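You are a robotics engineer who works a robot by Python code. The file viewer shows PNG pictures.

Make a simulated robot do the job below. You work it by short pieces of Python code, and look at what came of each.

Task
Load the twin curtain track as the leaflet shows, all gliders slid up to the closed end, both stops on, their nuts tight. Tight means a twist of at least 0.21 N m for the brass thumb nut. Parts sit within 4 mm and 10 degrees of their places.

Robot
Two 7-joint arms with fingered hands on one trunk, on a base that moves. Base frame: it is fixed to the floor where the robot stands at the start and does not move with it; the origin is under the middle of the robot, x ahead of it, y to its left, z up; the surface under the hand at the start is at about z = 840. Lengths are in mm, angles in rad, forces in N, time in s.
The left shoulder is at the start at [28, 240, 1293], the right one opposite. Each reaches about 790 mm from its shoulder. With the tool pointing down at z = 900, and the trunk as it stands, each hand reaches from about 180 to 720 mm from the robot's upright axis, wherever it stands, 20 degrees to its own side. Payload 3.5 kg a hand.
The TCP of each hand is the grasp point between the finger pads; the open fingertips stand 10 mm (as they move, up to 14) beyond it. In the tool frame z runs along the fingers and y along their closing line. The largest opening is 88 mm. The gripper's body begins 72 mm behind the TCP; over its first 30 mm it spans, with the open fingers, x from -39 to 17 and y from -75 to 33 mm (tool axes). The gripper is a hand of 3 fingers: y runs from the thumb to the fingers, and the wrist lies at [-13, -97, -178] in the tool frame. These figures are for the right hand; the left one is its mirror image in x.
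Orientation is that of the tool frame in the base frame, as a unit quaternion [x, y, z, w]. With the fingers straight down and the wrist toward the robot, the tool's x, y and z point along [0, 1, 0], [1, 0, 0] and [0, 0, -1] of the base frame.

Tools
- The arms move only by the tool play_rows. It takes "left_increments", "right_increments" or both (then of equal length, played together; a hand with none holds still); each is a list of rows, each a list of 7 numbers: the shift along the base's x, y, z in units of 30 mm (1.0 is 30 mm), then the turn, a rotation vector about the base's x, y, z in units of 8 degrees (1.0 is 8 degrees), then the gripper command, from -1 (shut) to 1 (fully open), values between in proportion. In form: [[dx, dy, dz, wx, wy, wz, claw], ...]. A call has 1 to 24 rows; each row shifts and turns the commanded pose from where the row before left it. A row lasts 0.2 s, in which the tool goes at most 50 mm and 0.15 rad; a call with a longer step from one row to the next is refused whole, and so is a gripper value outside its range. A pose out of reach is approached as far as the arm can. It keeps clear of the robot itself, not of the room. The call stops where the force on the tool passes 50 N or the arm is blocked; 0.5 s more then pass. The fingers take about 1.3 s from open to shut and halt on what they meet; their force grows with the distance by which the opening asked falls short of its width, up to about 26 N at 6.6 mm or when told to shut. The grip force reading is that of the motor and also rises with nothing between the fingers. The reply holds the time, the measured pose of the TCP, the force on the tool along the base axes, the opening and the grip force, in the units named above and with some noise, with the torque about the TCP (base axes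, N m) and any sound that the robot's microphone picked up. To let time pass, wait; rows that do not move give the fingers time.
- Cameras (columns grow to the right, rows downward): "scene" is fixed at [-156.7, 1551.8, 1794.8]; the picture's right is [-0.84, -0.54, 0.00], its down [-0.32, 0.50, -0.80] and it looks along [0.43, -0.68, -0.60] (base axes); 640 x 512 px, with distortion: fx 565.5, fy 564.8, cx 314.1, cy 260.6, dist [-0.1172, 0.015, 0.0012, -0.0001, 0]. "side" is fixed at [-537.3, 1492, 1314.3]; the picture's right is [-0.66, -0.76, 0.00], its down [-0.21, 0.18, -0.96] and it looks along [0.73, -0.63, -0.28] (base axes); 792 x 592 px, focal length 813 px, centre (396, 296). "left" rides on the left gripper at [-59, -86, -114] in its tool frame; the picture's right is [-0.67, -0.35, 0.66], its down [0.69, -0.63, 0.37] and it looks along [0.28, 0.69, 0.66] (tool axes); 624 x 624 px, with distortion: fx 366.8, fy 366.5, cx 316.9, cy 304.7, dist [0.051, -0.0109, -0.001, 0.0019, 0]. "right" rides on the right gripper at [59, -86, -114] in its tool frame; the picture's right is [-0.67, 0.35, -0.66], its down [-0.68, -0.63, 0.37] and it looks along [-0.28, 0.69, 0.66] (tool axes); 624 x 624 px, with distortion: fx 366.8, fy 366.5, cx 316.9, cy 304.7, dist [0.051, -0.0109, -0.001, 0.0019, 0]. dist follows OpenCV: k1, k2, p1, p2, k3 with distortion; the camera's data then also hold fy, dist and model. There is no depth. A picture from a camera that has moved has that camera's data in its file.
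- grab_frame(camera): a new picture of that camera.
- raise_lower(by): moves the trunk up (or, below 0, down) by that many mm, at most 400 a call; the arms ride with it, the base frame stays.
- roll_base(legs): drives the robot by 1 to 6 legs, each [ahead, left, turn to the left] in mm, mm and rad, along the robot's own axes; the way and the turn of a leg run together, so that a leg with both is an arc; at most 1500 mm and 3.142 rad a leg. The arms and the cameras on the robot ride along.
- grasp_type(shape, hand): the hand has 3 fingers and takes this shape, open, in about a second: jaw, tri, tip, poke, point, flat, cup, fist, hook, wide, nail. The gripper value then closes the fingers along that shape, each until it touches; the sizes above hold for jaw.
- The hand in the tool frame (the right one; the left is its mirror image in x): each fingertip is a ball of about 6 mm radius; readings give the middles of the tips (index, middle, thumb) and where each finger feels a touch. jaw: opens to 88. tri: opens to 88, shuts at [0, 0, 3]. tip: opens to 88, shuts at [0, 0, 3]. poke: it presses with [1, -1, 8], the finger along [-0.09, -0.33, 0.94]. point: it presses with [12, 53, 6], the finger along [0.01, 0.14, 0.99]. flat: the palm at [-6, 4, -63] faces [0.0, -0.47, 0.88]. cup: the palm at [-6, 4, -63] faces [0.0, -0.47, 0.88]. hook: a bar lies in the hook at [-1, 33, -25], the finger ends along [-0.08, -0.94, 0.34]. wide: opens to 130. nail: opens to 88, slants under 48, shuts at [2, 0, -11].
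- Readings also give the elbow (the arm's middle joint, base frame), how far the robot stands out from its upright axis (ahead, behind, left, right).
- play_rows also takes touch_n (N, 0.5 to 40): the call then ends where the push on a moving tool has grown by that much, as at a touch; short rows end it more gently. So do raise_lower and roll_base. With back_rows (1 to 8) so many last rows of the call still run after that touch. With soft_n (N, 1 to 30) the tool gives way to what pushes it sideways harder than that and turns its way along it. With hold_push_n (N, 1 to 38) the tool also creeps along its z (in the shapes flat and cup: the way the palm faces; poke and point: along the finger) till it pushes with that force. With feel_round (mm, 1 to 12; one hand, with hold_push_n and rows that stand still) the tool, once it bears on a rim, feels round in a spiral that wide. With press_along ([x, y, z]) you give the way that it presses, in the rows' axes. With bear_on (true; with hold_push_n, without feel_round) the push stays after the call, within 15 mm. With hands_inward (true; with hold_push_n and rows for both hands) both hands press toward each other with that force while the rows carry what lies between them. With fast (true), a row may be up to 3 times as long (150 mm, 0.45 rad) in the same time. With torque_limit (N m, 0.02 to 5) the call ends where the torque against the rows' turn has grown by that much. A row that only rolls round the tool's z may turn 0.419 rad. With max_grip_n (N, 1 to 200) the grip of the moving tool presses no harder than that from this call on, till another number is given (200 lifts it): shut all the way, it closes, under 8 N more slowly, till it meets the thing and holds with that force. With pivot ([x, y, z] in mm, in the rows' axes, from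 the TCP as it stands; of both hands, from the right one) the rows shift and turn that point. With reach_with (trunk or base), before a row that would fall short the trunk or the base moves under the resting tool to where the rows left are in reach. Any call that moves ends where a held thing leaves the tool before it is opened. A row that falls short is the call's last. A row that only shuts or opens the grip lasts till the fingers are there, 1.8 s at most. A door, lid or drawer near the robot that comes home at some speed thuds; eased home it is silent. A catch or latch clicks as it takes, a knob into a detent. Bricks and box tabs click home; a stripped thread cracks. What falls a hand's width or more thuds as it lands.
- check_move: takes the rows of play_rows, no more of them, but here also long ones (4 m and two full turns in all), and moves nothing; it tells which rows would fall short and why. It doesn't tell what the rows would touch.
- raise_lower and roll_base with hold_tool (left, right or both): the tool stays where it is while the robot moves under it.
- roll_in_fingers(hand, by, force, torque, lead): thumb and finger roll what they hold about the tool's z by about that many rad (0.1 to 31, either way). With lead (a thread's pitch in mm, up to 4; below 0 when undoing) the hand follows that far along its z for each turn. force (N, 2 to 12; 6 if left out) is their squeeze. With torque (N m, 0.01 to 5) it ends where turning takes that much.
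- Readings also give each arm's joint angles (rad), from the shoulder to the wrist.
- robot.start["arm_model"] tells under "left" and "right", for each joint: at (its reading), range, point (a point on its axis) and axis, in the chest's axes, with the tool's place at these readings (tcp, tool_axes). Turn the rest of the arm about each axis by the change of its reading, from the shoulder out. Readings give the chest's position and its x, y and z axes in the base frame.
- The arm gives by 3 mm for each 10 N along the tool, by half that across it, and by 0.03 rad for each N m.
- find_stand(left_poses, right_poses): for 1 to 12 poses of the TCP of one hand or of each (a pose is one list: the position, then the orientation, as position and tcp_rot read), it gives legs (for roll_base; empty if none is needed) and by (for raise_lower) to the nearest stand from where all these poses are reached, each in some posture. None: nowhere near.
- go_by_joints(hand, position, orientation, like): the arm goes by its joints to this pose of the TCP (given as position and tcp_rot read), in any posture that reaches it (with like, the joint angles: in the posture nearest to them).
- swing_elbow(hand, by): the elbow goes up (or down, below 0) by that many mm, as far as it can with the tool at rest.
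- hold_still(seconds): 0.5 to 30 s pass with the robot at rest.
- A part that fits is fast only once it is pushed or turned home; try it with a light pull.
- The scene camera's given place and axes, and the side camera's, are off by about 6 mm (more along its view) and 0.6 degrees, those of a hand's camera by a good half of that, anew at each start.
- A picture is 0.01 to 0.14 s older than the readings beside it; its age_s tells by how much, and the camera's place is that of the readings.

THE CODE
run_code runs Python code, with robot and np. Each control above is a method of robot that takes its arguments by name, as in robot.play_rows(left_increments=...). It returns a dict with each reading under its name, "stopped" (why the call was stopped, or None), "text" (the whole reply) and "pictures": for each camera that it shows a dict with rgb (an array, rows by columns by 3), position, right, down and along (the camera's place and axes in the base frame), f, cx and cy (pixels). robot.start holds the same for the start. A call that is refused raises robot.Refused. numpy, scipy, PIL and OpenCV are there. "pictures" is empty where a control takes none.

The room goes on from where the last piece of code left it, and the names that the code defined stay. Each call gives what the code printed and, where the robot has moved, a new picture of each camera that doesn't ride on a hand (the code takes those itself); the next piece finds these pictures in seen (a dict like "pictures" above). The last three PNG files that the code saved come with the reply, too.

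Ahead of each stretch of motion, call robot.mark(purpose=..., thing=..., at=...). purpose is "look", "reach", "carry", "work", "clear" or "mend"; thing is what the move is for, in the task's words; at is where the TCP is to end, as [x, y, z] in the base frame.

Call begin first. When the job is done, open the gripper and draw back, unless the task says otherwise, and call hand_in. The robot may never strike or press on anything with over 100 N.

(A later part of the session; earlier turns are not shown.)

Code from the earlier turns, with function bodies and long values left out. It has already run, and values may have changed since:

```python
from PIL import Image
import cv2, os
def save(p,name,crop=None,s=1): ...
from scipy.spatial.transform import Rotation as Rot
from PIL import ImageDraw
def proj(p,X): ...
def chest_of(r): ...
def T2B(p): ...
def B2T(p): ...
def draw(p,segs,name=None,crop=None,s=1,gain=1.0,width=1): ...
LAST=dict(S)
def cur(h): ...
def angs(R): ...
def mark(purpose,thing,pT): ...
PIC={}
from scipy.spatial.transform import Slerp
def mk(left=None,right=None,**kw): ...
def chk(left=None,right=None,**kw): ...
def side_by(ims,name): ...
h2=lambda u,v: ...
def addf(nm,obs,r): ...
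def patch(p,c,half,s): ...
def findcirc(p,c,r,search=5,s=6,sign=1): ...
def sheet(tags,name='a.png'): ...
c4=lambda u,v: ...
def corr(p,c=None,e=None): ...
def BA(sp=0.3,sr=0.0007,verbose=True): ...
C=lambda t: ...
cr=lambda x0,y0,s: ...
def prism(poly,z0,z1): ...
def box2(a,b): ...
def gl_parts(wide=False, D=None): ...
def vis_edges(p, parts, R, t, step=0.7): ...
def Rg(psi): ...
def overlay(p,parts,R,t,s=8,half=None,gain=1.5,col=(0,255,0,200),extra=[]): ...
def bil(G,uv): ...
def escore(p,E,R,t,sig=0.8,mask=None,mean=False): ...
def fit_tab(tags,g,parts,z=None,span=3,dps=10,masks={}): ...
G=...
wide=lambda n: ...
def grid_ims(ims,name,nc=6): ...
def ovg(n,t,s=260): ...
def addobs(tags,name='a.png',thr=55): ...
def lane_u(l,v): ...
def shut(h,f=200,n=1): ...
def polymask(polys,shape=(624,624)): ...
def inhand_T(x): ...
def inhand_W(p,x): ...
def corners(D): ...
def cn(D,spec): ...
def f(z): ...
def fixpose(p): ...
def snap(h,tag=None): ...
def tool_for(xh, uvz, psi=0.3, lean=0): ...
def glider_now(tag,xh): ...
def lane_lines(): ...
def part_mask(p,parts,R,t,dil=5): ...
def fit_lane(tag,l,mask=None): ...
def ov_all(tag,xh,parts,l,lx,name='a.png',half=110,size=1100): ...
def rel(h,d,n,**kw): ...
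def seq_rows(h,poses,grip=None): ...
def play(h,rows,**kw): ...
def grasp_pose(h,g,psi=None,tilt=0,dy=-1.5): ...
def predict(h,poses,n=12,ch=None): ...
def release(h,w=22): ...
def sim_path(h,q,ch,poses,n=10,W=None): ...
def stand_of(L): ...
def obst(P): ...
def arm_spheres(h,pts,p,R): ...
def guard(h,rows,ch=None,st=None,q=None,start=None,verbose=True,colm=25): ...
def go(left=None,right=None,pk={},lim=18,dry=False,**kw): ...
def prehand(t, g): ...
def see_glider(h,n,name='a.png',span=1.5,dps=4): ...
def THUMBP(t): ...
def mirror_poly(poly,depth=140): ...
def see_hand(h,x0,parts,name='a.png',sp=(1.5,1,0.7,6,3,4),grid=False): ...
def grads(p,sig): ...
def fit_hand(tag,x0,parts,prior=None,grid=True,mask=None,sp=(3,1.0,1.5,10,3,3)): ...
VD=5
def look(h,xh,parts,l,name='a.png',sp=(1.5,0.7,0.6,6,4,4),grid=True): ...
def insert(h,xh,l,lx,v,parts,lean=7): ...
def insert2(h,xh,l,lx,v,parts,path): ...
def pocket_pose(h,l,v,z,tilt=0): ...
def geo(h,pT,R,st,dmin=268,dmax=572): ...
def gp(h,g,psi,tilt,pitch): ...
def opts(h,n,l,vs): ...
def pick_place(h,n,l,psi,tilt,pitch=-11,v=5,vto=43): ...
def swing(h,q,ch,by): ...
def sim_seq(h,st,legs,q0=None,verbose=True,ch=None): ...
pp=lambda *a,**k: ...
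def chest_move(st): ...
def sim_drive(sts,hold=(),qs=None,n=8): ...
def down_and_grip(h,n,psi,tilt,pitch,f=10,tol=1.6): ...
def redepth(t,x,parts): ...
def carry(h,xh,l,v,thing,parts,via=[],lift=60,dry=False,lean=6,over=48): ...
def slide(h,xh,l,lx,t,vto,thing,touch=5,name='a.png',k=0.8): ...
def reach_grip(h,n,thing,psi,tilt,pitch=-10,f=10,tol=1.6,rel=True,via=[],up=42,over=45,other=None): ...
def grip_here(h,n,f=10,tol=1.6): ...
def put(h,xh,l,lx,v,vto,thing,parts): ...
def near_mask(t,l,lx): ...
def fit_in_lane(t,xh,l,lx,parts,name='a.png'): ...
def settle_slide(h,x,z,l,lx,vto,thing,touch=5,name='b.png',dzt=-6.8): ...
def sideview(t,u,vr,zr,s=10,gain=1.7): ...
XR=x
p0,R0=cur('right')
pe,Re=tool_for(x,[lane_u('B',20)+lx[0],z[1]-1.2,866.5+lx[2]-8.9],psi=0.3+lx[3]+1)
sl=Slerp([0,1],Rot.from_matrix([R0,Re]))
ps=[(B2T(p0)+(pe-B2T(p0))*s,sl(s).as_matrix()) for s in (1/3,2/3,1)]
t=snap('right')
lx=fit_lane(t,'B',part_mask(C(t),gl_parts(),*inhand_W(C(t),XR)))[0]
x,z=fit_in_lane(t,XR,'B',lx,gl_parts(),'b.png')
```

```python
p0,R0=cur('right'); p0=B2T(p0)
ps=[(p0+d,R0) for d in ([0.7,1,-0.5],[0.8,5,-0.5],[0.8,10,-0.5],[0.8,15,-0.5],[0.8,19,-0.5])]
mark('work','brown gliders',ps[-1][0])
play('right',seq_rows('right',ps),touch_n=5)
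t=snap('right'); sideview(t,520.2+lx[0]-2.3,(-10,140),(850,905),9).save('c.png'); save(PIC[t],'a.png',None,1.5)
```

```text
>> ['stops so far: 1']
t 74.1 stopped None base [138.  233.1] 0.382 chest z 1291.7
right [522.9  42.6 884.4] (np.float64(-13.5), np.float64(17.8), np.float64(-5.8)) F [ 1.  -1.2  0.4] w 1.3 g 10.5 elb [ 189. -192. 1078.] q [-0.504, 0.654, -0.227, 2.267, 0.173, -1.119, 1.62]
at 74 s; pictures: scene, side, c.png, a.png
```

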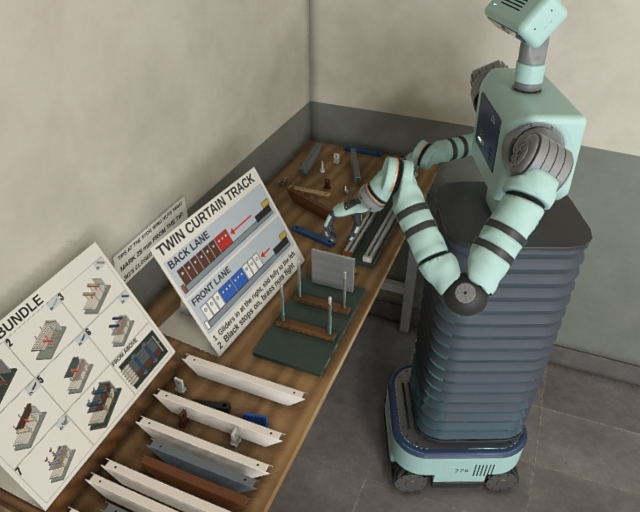

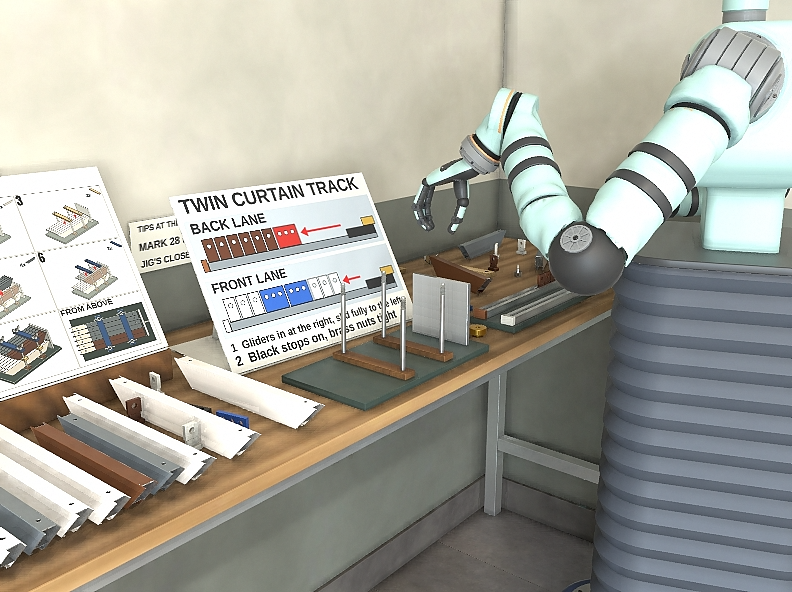

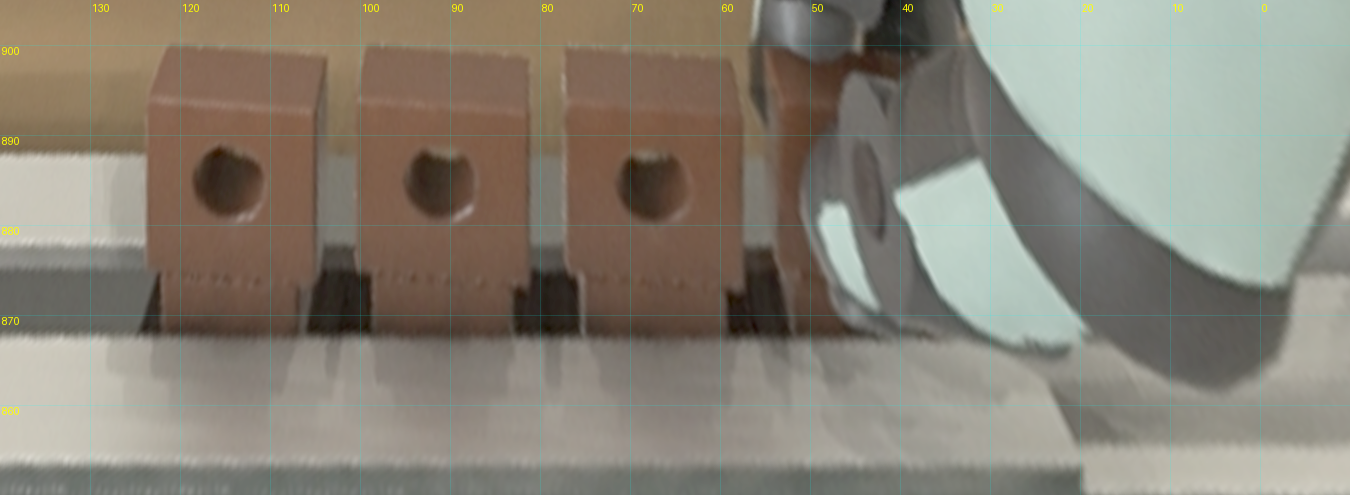

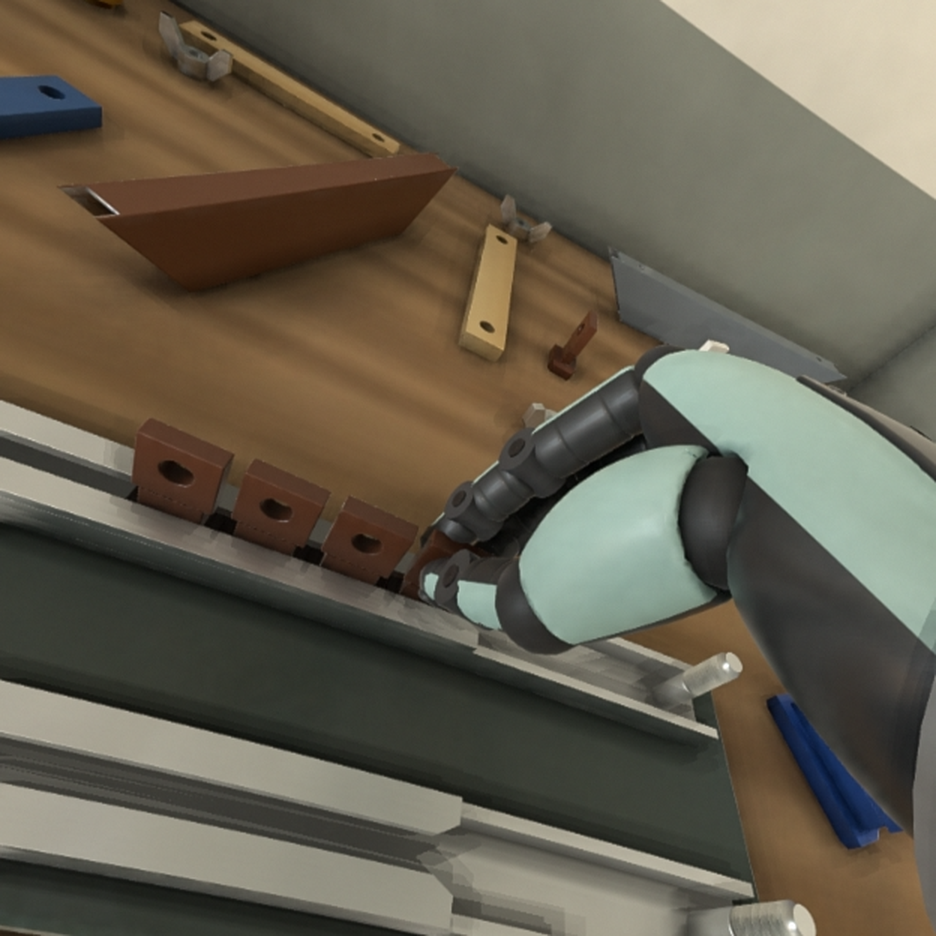

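```python
PATH=[(-1.6,2.6,7),(-0.9,0.8,7),(0.3,-0.3,7),(1.3,-1.4,7),(1.6,-2.9,5),(1.0,-4.8,2.5),(0.4,-6.6,0.8),(0.1,-8.0,0)]
def put(h,xh,l,lx,v,vto,thing,parts):
    t,lx,r=insert2(h,xh,l,lx,v,parts,PATH)
    x,z=fit_in_lane(t,xh,l,lx,parts,'a.png'); g,a=glider_now(t,xh)
    odd=np.abs(x[:3]-xh[:3]).max()>4 or np.abs(x[3:]-xh[3:]).max()>7
    if z[2]>-4.5 or odd: print('NOT DOWN / ODD'); return t,lx,x,z,None
    t,r=settle_slide(h,x,z,l,lx,vto,thing,dzt=-8.0); return t,lx,x,z,r
legs=pp('B2','B',-94,10)+pp('W2','F',-93,20)+pp('W1','F',26,15)+pp('W4','F',26,15)
print(sim_seq('right',stand_of(LAST),legs,ch=chest_of(LAST))[:2])
XR=reach_grip('right','B2','brown glider',G['B2'][2]-180,10)
```

```text
B2 err 0.0 {'bench': 44, 'col': 37} [ 410.   60. 1040.] [ 0.51  0.09  0.35  1.13 -0.22 -2.04  2.51]
   B2>B err 0.0 {'bench': 63, 'col': 41} [ 195. -205. 1087.] [-0.51  0.72 -0.17  2.41  0.27 -1.19  1.39]
   W2 err 0.0 {'bench': 38} [ 421.  -57. 1056.] [ 0.39  0.46  0.38  0.99 -0.15 -1.55  2.33]
   W2>F err 0.0 {'bench': 57} [ 115. -205. 1119.] [-0.79  0.64 -0.12  2.47  0.17 -0.83  1.29]
   W1 err 0.2 {'wall': 36, 'bench': 41} [ 479. -151. 1193.] [ 0.74  1.13 -1.67  0.59  0.23  0.82  1.35]
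   W1>F err 0.1 {'wall': 36, 'bench': 61} [  90. -162. 1092.] [-0.77  0.45 -0.08  2.49  0.25 -0.95  1.05]
   W4 err 0.1 {'wall': 37, 'bench': 41} [ 118. -238. 1167.] [-0.9   0.77  0.28  1.84  2.1  -0.63 -0.84]
   W4>F err 0.2 {'wall': 47, 'bench': 61, 'col': 43} [  54.  -68. 1063.] [-0.78  0.09  0.07  2.49  0.51 -1.01  0.56]
(np.float64(0.24001454359538835), {'wall': 36, 'back': 92, 'bench': 38, 'col': 37})
released 22.8 75.5
 guard right err 0.2 {'bench': 45, 'col': 48} elb [ 411.   51. 1040.] q [ 0.5   0.12  0.31  1.14 -0.13 -2.07  2.55]
>> ["right joints allow a turn about the tool's z of: [0.524, -2.443]", 'stops so far: 1']
t 79.1 stopped None base [138.  233.1] 0.382 chest z 1290.9
right [723.8 -22.2 870.7] (np.float64(-96.1), np.float64(10.3), np.float64(-10.3)) F [ 0.5 -0.8  0. ] w 27.2 g 0.0 elb [ 411.   36. 1037.] q [0.473, 0.18, 0.199, 1.159, 0.012, -2.154, 2.637]
r_33 B2 [723.2 -21.3  85. ] 4.74 in tool [ -0.2  -3.2   4.   10.5 -10.3  -0.1]
['right_fingertips: [[4.8, 6.1, 2.6], [-9.8, 2.8, 4.0], [0.2, -8.5, 1.7]]', "right joints allow a turn about the tool's z of: [0.524, -2.443]", 'stops so far: 1']
t 80.8 stopped None base [138.  233.1] 0.382 chest z 1290.9
right [723.7 -22.1 870.9] (np.float64(-95.9), np.float64(10.3), np.float64(-10.2)) F [-1.1  0.2  0.7] w 1.9 g 9.2 elb [ 410.   35. 1038.] q [0.471, 0.18, 0.201, 1.162, 0.012, -2.154, 2.635]
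r_34 inhand [ -0.9  -3.4   4.3   9.5 -10.3   9.8] 4.26 (array([722.88, -21.05, 841.21]), {'psi': -104.9, 'lean': -0.8, 'roll': 0.2}) tips [[4.8, 6.1, 2.6], [-9.8, 2.8, 4.0], [0.2, -8.5, 1.7]] touch [[5.9, 1.3, 2.1], [-8.3, -0.6, 2.6], [0.9, -4.7, 2.9]]
depth cues [-0.9 -1.2] -> [ -0.6  -4.    3.6   9.  -10.4   9.9] 4.3
at 81 s; pictures: scene, side, a.png, b.png
```

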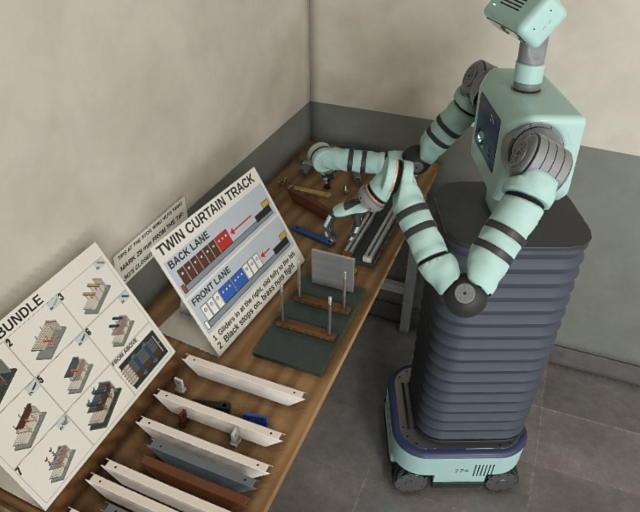

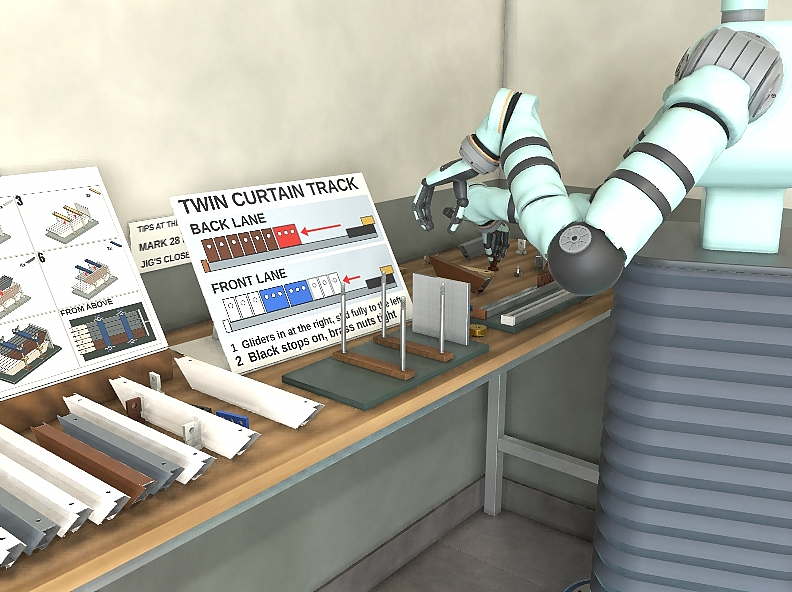

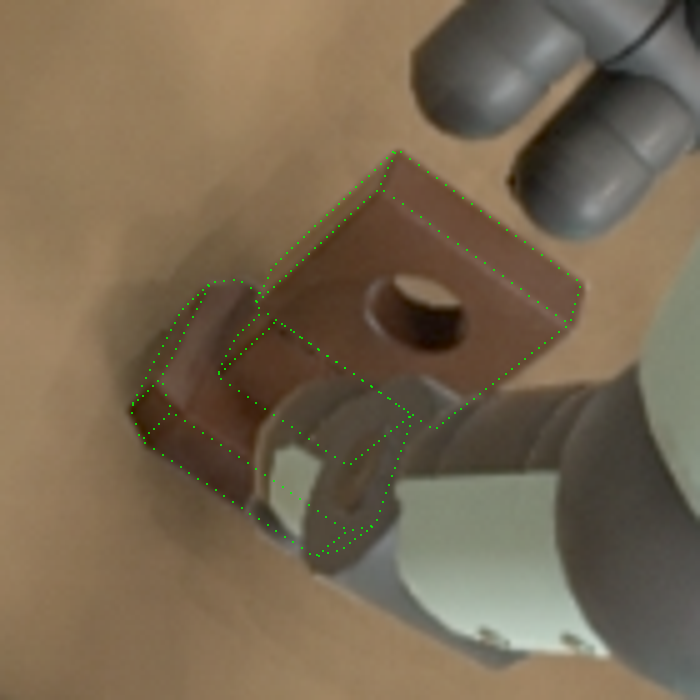

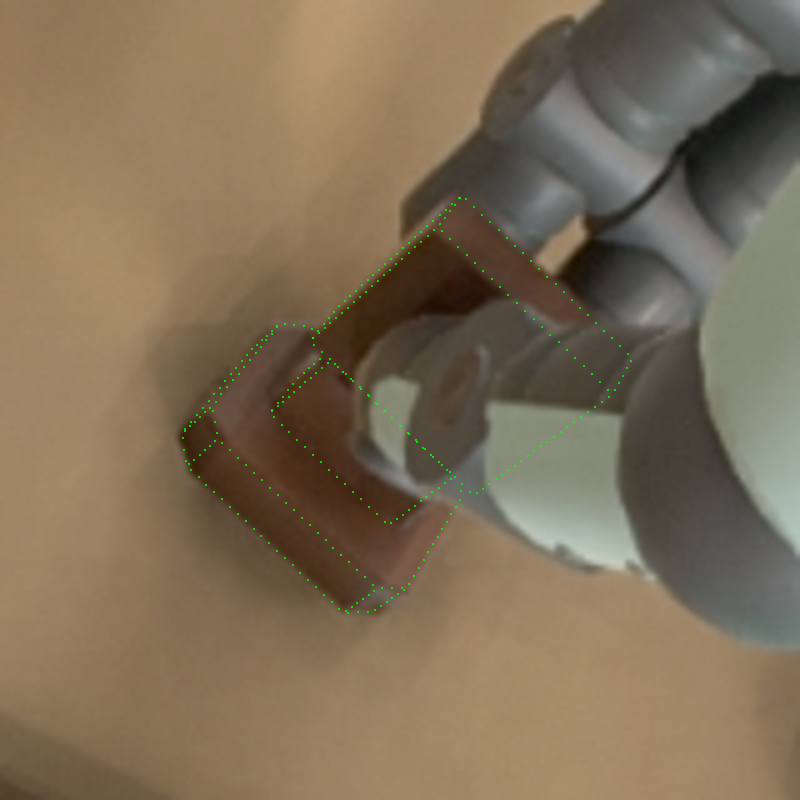

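```python
t,XR,lx=carry('right',XR,'B',VD,'brown glider',gl_parts(),lift=55)
```

```text
guard right err 0.2 {'wall': 47, 'bench': 64, 'col': 69} elb [ 226. -249. 1142.] q [-0.55  0.97 -0.12  2.25  0.52 -0.87  1.19]
>> ["right joints allow a turn about the tool's z of: [1.571, -5.061]", 'stops so far: 1']
t 85.0 stopped None base [138.  233.1] 0.382 chest z 1291.4
right [526.7   5.9 898.9] (np.float64(9.1), np.float64(10.8), np.float64(-3.3)) F [-0.1 -0.4 -0.6] w 0.8 g 7.2 elb [ 226. -246. 1141.] q [-0.541, 0.969, -0.124, 2.246, 0.539, -0.885, 1.189]
r_35 inhand [ -1.   -3.7   3.1   7.6 -10.7  11.8] 4.72 foot [519.47   6.7  870.44] {'psi': -2.1, 'lean': 5.4, 'roll': -0.0} lane [-1.87  0.88 -0.53 -0.22] 4.7 du 1.17 dz 4.47 tips [[4.8, 6.1, 2.6], [-10.5, 2.1, 3.0], [0.1, -8.1, 2.3]]
at 85 s; pictures: scene, side, a.png
```

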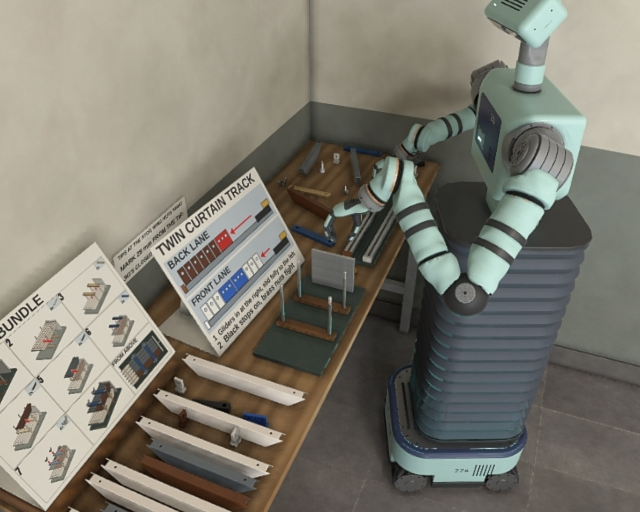

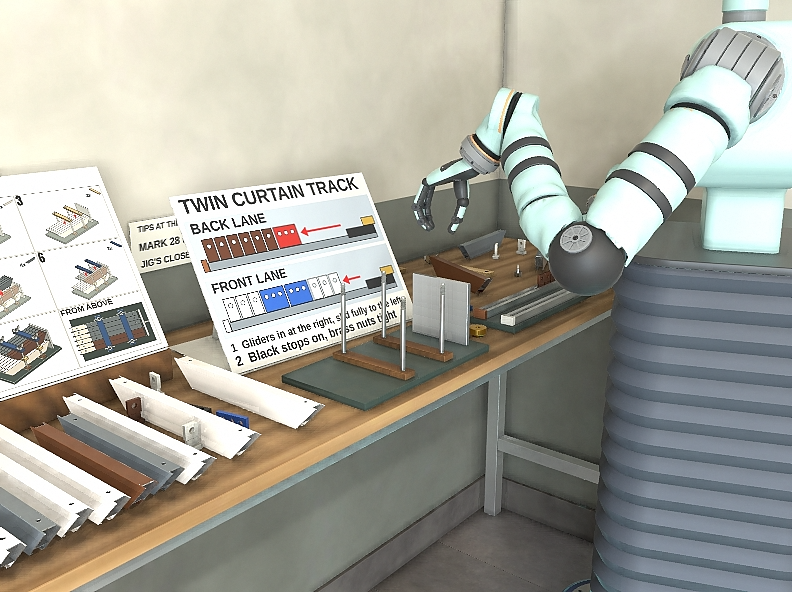

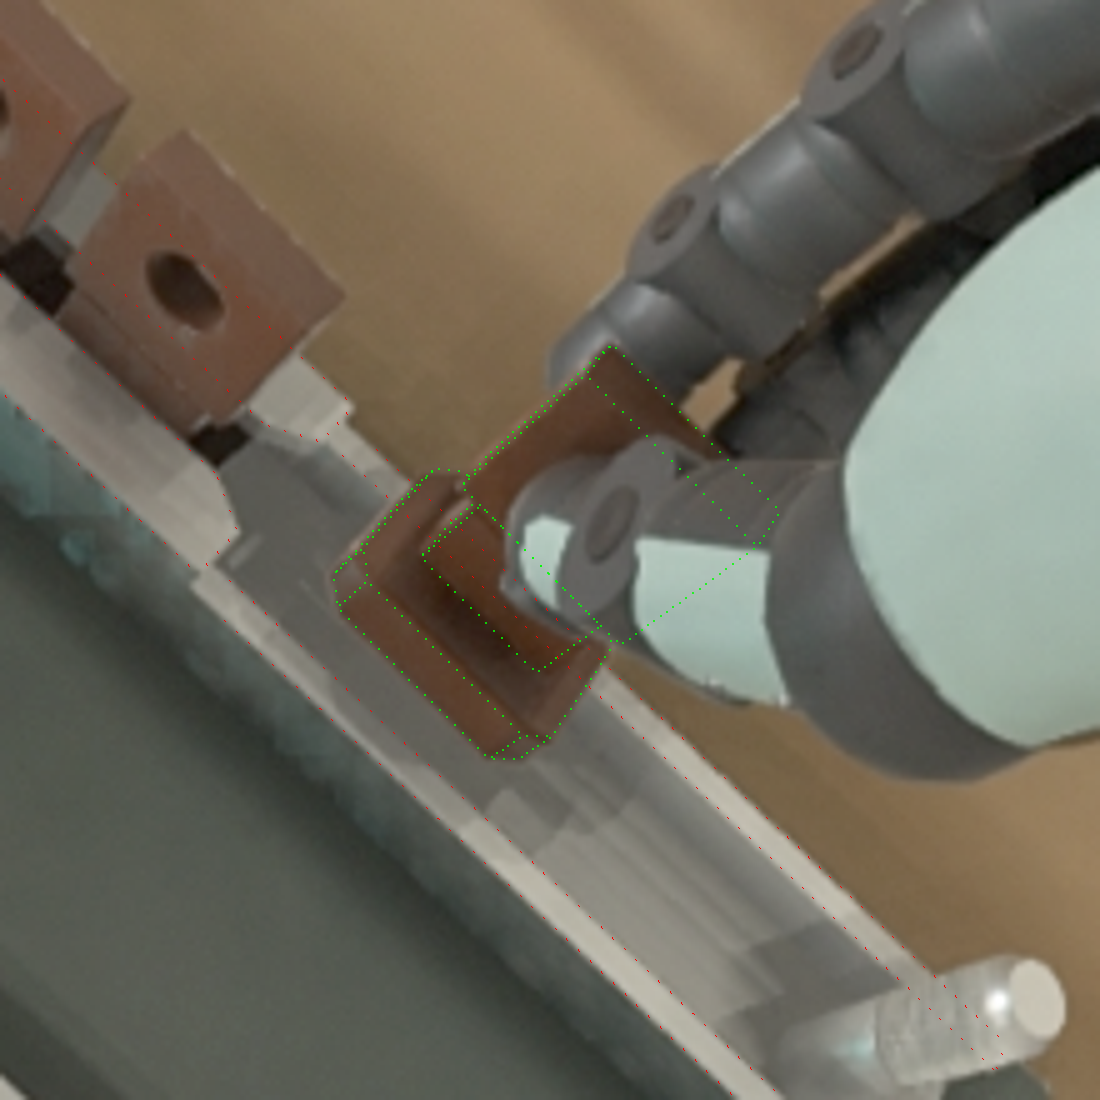

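```python
t,lx,XR,z,r=put('right',XR,'B',lx,6,42,'brown gliders',gl_parts())
```

```text
>> ['stops so far: 1']
t 86.9 stopped None base [138.  233.1] 0.382 chest z 1291.4
right [523.4   7.  887. ] (np.float64(11.4), np.float64(9.7), np.float64(-8.8)) F [-0.1 -0.1 -0.7] w 1.4 g 7.3 elb [ 202. -238. 1129.] q [-0.59, 0.885, -0.133, 2.208, 0.365, -0.733, 1.098]
r_36 foot [520.35   5.39 858.66] {'psi': 0.2, 'lean': -0.3, 'roll': 0.1} lane [-0.58 -0.05 -0.06 -0.1 ] du 0.76 dz -7.78
in lane: du -0.1 v 5.5 dz -7.6 yaw -1.8 lean 1.0 roll 0.0 score 4.76 inhand [ -0.9  -3.9   2.9   8.7 -10.5  13.6]
>> ['stops so far: 1']
t 89.2 stopped None base [138.  233.1] 0.382 chest z 1293.1
right [521.7  43.7 886.2] (np.float64(11.3), np.float64(9.4), np.float64(-9.9)) F [ 0.6 -0.  -1. ] w 1.3 g 7.0 elb [ 206. -218. 1100.] q [-0.515, 0.785, -0.208, 2.234, 0.293, -0.85, 1.127]
r_37 (array([518.49,  43.88, 857.21]), {'psi': -1.6, 'lean': -0.0, 'roll': -0.0})
at 89 s; pictures: scene, side, a.png, b.png
```

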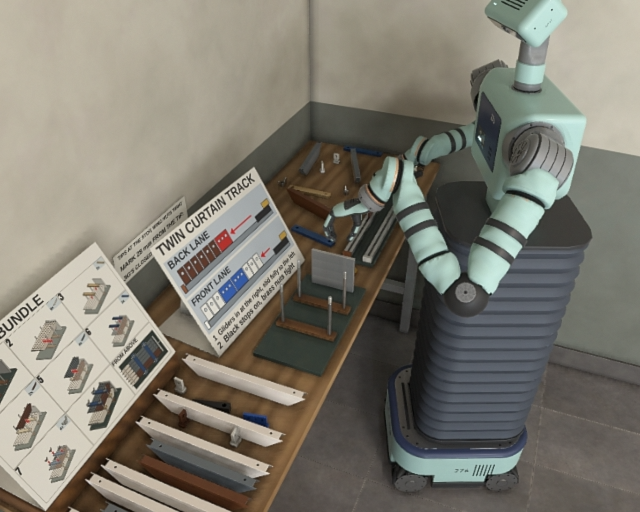

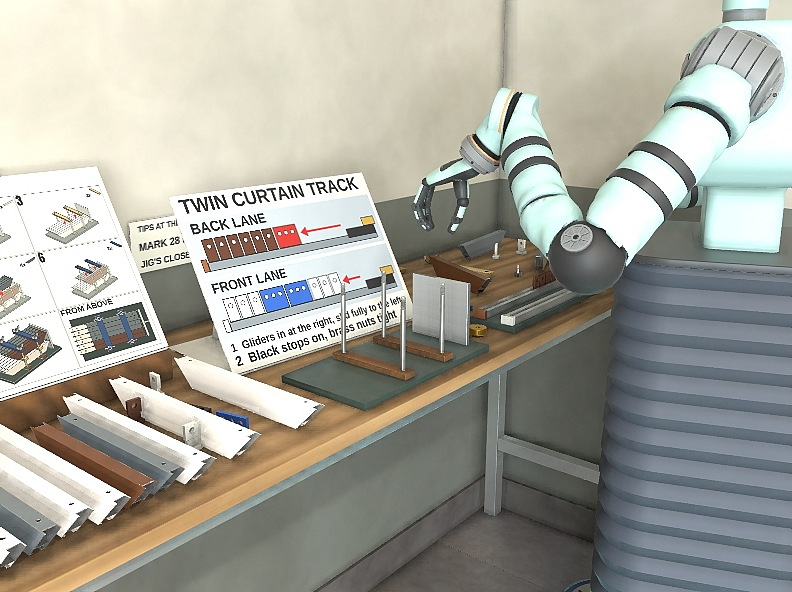

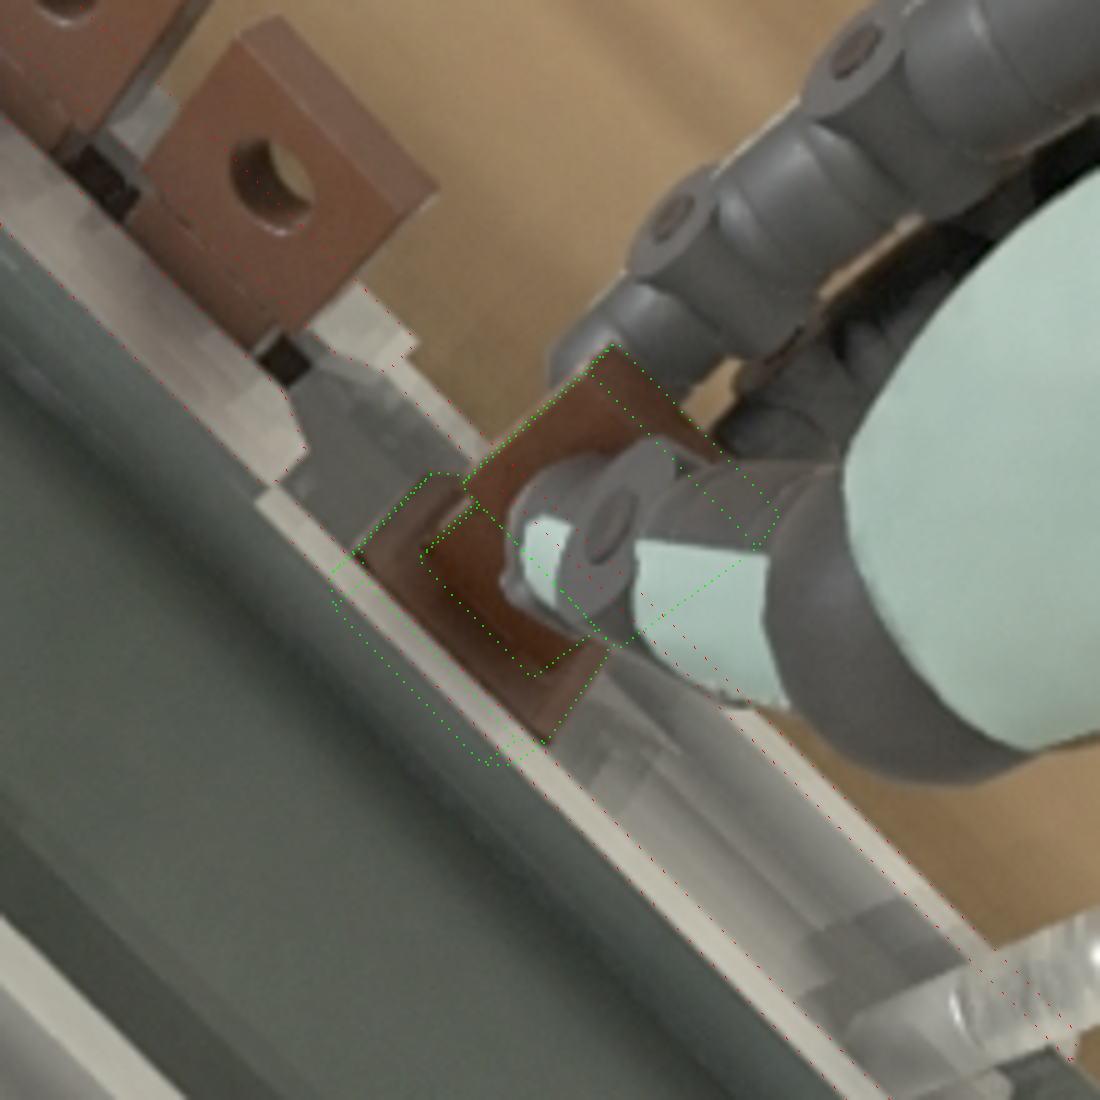

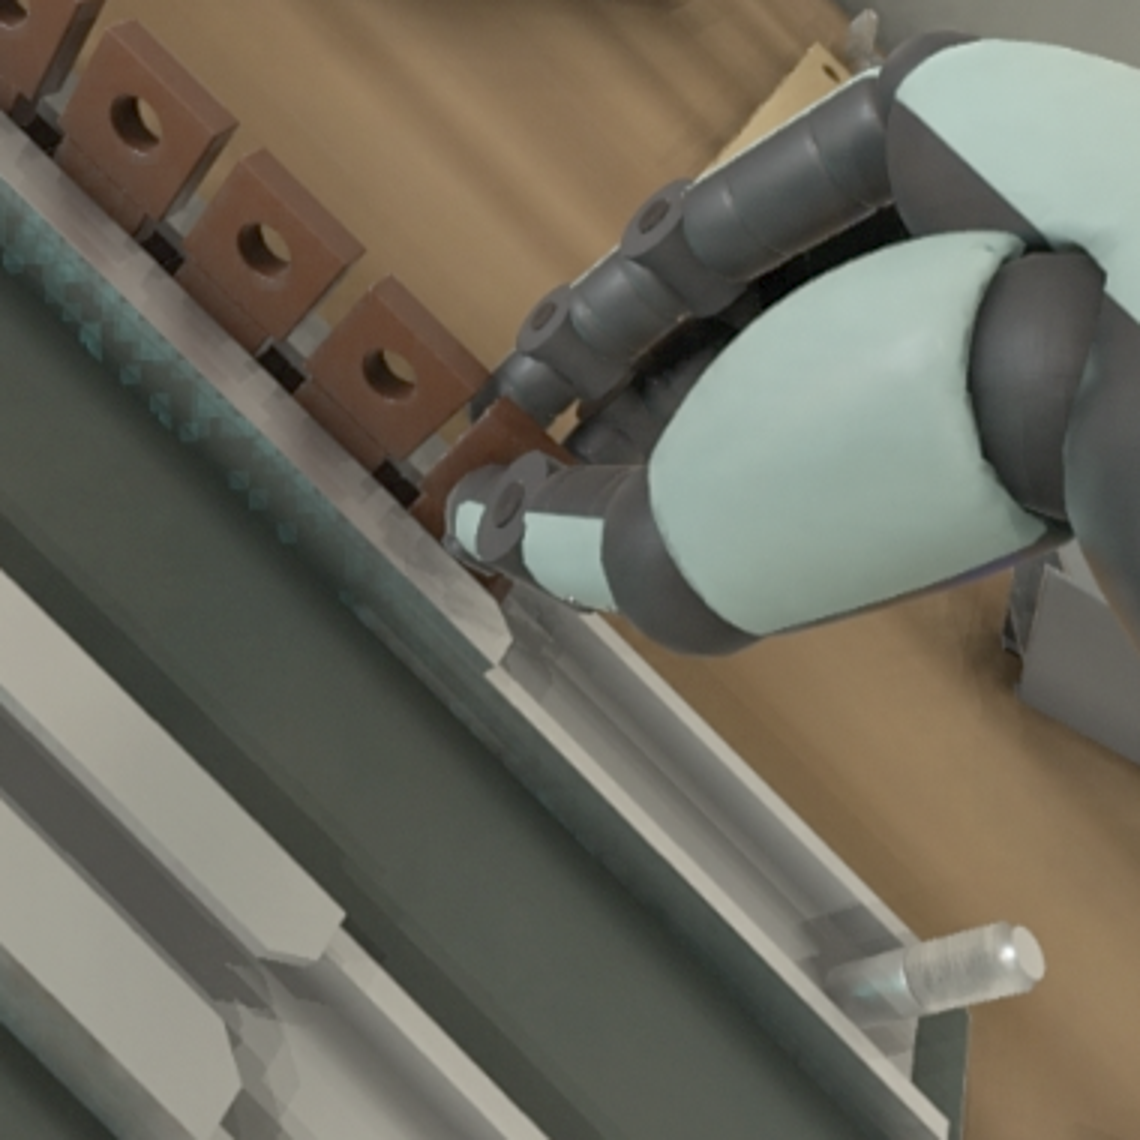

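```python
G['W1']=np.array([785,-129.3,26.]); G['W2']=np.array([762,-213,87.5])
def pick_place(h,n,l,psi,tilt,pitch=-10,v=5,vto=43,yaw=0):
    p,R=gp(h,G[n],psi,tilt,pitch); xh=[-1.6 if h=='right' else 1.6,-3.3,2,8,-tilt,yaw]
    p1,R1=tool_for(xh,[lane_u(l,v)-1.8,v,871.3],lean=6); p2,R2=tool_for(xh,[lane_u(l,v),v,858.5])
    return [(n,[(p+[0,0,45],R),(p,R)]),(n+'>'+l,[(p+[0,0,60],R),(p1+[0,0,48],R1),(p1,R1),(p2,R2),(p2+[0,vto-v,0],R2),(p2+[0,vto-v,42],R2)])]
p0,R0=cur('right'); up=[('up',[(B2T(p0)+[0,0,42],R0)])]
for legs in [pp('W2','F',-93,20)+pp('W1','F',26,10)+pp('W4','F',26,10)+pp('Bl1','F',-67,10,v=-10,vto=56),
             [('swing',-50)]+pp('W2','F',-93,20)+pp('W1','F',26,10)+pp('W4','F',26,10)+pp('Bl1','F',-67,10,v=-10,vto=56)]:
    print(sim_seq('right',stand_of(LAST),up+legs,ch=chest_of(LAST))[:2])
```

```text
up err 0.0 {} [ 211. -229. 1112.] [-0.52  0.84 -0.15  2.36  0.41 -0.99  1.18]
   W2 err 0.0 {'bench': 39} [ 421.  -51. 1055.] [ 0.4   0.43  0.44  1.   -0.19 -1.52  2.28]
   W2>F err 0.0 {'bench': 58} [  84. -149. 1086.] [-0.77  0.39  0.    2.45  0.48 -0.93  0.88]
   W1 err 0.1 {'wall': 57, 'bench': 45} [ 428. -159. 1126.] [ 0.33  0.92 -0.12  0.73  2.04 -0.89 -0.74]
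   W1>F err 0.3 {'wall': 38, 'bench': 65} [ 128. -189. 1094.] [-0.69  0.59 -0.18  2.5   0.2  -1.15  1.27]
   W4 err 0.0 {'wall': 19, 'bench': 45} [ 190. -285. 1249.] [-0.98  1.19 -0.03  1.89  0.14  0.18  0.91]
   W4>F err 0.1 {'wall': 28, 'bench': 65} [  89. -131. 1070.] [-0.72  0.33 -0.07  2.5   0.31 -1.14  0.94]
   Bl1 err 0.1 {'bench': 45, 'col': 25} [ 154.  -28. 1006.] [-0.38  0.01  0.33  2.1  -0.11 -1.52  1.72]
   Bl1>F err 0.1 {'bench': 65, 'col': 29} [ 107. -148. 1071.] [-0.69  0.41 -0.16  2.5   0.23 -1.18  1.09]
(np.float64(0.2810288144166008), {'wall': 19, 'back': 93, 'bench': 39, 'col': 25})
   up err 0.0 {} [ 211. -229. 1112.] [-0.52  0.84 -0.15  2.36  0.41 -0.99  1.18]
   W2 err 0.0 {'bench': 39, 'col': 60} [ 427.  -13. 1052.] [ 0.48  0.3   0.73  1.   -0.49 -1.37  2.1 ]
   W2>F err 0.2 {'bench': 58, 'col': 26} [  58.  -54. 1056.] [-0.74  0.03  0.16  2.46  0.73 -1.08  0.46]
   W1 err 0.1 {'bench': 45} [ 427. -131. 1100.] [ 0.34  0.74  0.34  0.73  1.64 -1.11 -0.67]
   W1>F err 0.0 {'bench': 65, 'col': 52} [  68.  -77. 1057.] [-0.73  0.13  0.01  2.5   0.4  -1.15  0.68]
   W4 err 0.1 {'wall': 34, 'bench': 45} [ 125. -252. 1189.] [-0.94  0.85  0.21  1.89  2.   -0.44 -0.85]
   W4>F err 0.1 {'wall': 38, 'bench': 65} [  75.  -99. 1062.] [-0.73  0.21 -0.02  2.5   0.36 -1.14  0.78]
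   Bl1 err 0.2 {'bench': 45, 'col': 26} [ 154.  -27. 1006.] [-0.38  0.    0.34  2.1  -0.11 -1.52  1.72]
   Bl1>F err 0.1 {'bench': 65, 'col': 28} [ 106. -147. 1071.] [-0.69  0.41 -0.15  2.5   0.23 -1.18  1.09]
(np.float64(0.16485427506601735), {'wall': 34, 'back': 93, 'bench': 39, 'col': 26})
at 89 s; pictures: none, as the robot has not moved
```

```python
XR=reach_grip('right','W2','white glider',G['W2'][2]-180,20)
```

```text
released 20.7 90.6
 guard right err 0.2 {'wall': 81, 'bench': 39} elb [ 419.  -53. 1055.] q [ 0.39  0.44  0.44  1.   -0.18 -1.51  2.27]
>> ["right joints allow a turn about the tool's z of: [0.873, -2.967]", 'stops so far: 1']
t 94.8 stopped None base [138.  233.1] 0.382 chest z 1291.1
right [ 761.8 -214.5  869.4] (np.float64(-95.8), np.float64(20.2), np.float64(-9.3)) F [ 0.3  0.4 -0.6] w 25.2 g 0.1 elb [ 418.  -47. 1049.] q [0.386, 0.426, 0.463, 1.031, -0.19, -1.517, 2.25]
r_38 W2 [ 763.  -211.7   86.8] 5.24 in tool [ -0.4  -2.6   3.7   9.8 -20.1  -1.1]
['right_fingertips: [[5.2, 3.6, 3.1], [-9.3, 5.3, 2.1], [-0.3, -8.4, 1.7]]', "right joints allow a turn about the tool's z of: [0.873, -2.967]", 'stops so far: 1']
t 96.4 stopped None base [138.  233.1] 0.382 chest z 1291.1
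right [ 762.1 -214.4  869.4] (np.float64(-95.8), np.float64(20.2), np.float64(-9.3)) F [-0.1  0.  -0.1] w 2.9 g 9.9 elb [ 416.  -50. 1052.] q [0.386, 0.426, 0.463, 1.033, -0.188, -1.517, 2.248]
r_39 inhand [  0.4  -3.9   1.6   6.7 -21.4  -2.2] 4.99 (array([ 762.66, -211.41,  843.55]), {'psi': -92.7, 'lean': 1.6, 'roll': 3.1}) tips [[5.2, 3.6, 3.1], [-9.3, 5.3, 2.1], [-0.3, -8.4, 1.7]] touch [[4.9, 1.1, 3.4], [-9.5, 1.7, 1.5], [0.6, -4.9, 2.3]]
depth cues [1.2 0.4] -> [  0.2  -3.5   2.1   7.  -21.4  -2.1] 4.98
at 96 s; pictures: scene, side, a.png, b.png
```

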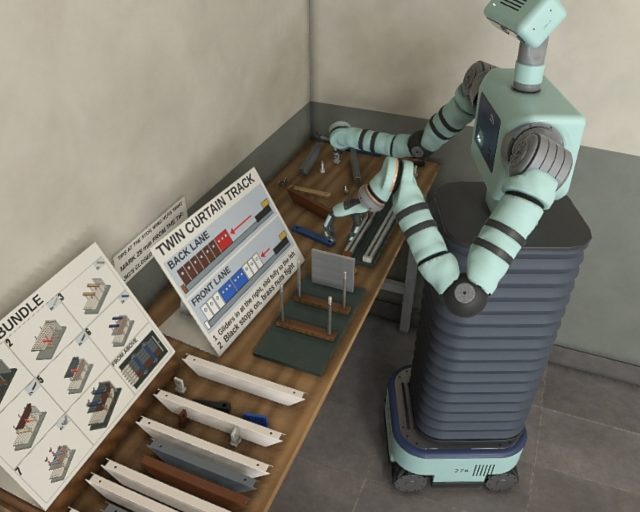

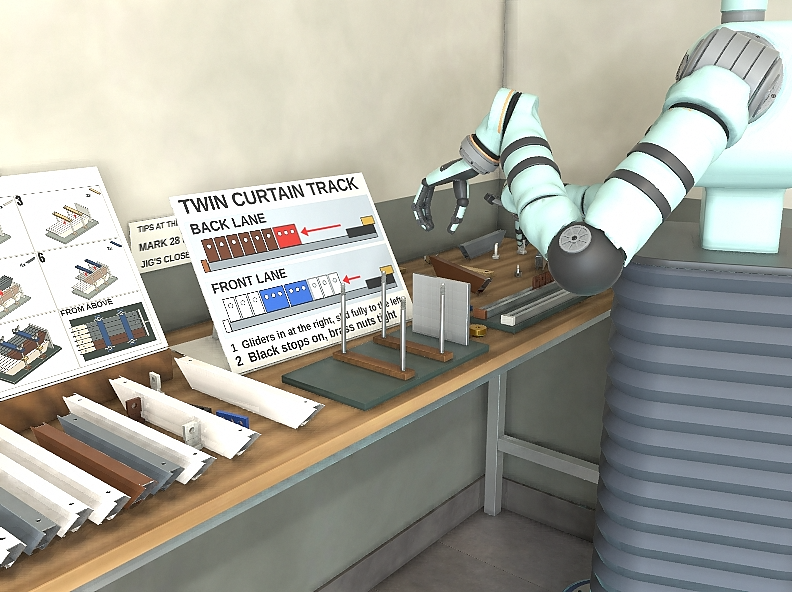

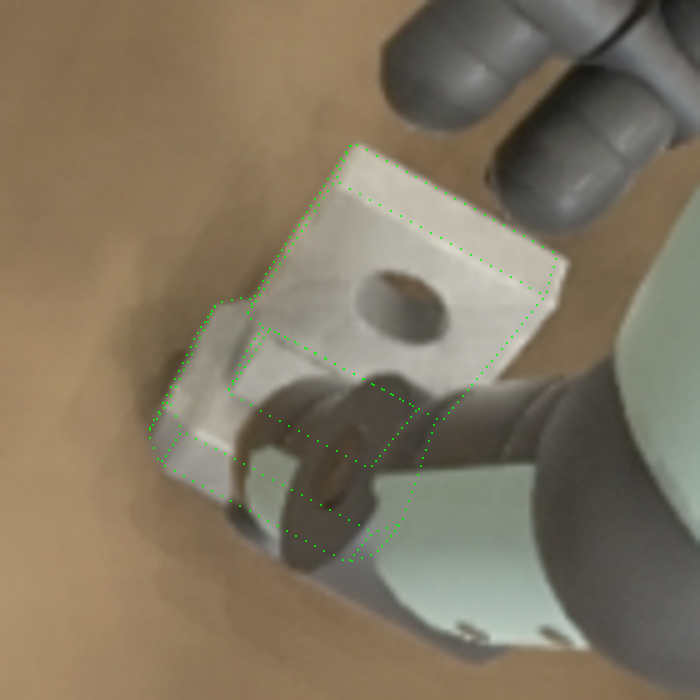

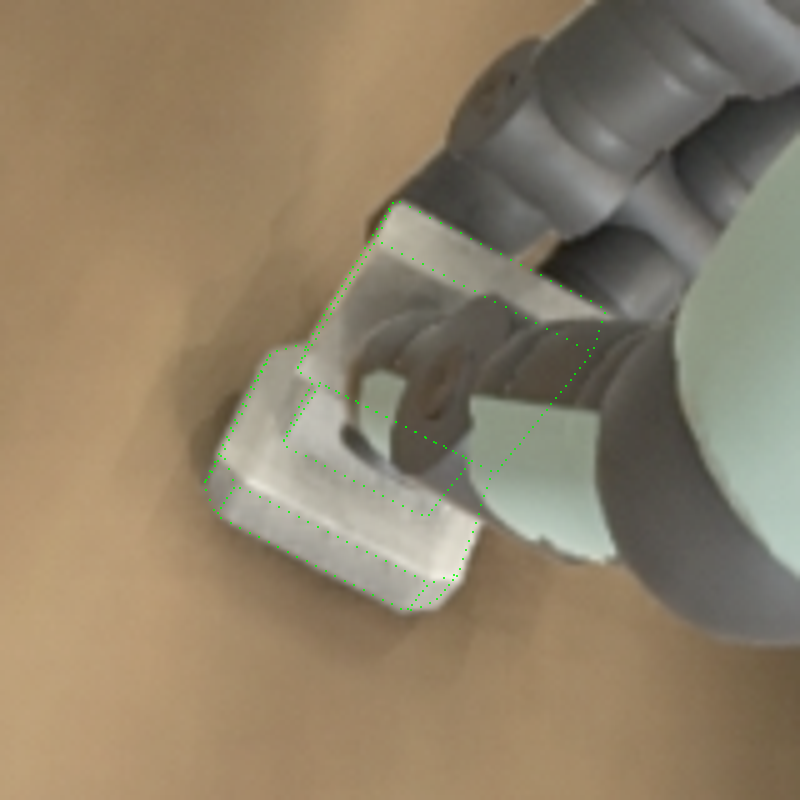

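```python
carry('right',XR,'F',VD,'white glider',gl_parts(),lift=65,dry=True)
t,XR,lx=carry('right',XR,'F',VD,'white glider',gl_parts(),lift=65)
```

```text
guard right err 0.2 {'bench': 57} elb [  97. -171. 1096.] q [-0.78  0.47  0.11  2.34  0.71 -0.93  0.85]
 rows 18
check 18 every row is in reach
right fingertips at the last pose, as now bent (base frame): [[461.0, 89.0, 897.0], [463.0, 76.0, 893.0], [449.0, 83.0, 896.0]]
 guard right err 0.2 {'bench': 57} elb [  97. -171. 1096.] q [-0.78  0.47  0.11  2.34  0.71 -0.93  0.85]
>> ["right joints allow a turn about the tool's z of: [1.047, -4.887]", 'stops so far: 1']
t 100.4 stopped None base [138.  233.1] 0.382 chest z 1291.4
right [465.2   2.9 898.4] (np.float64(-3.0), np.float64(21.1), np.float64(-0.4)) F [-0.2 -0.4  0.6] w 1.2 g 9.8 elb [ 100. -175. 1101.] q [-0.771, 0.499, 0.096, 2.332, 0.696, -0.915, 0.881]
r_40 inhand [  0.2  -4.    2.3   8.  -19.4  -3.2] 5.17 foot [458.37   5.65 870.45] {'psi': 1.5, 'lean': 6.8, 'roll': -1.7} lane [-0.92 -0.   -0.04 -0.17] 6.4 du -0.88 dz 3.99 tips [[4.2, 4.5, 2.8], [-9.6, 5.5, 3.4], [-0.3, -7.8, 1.5]]
at 100 s; pictures: scene, side, a.png
```

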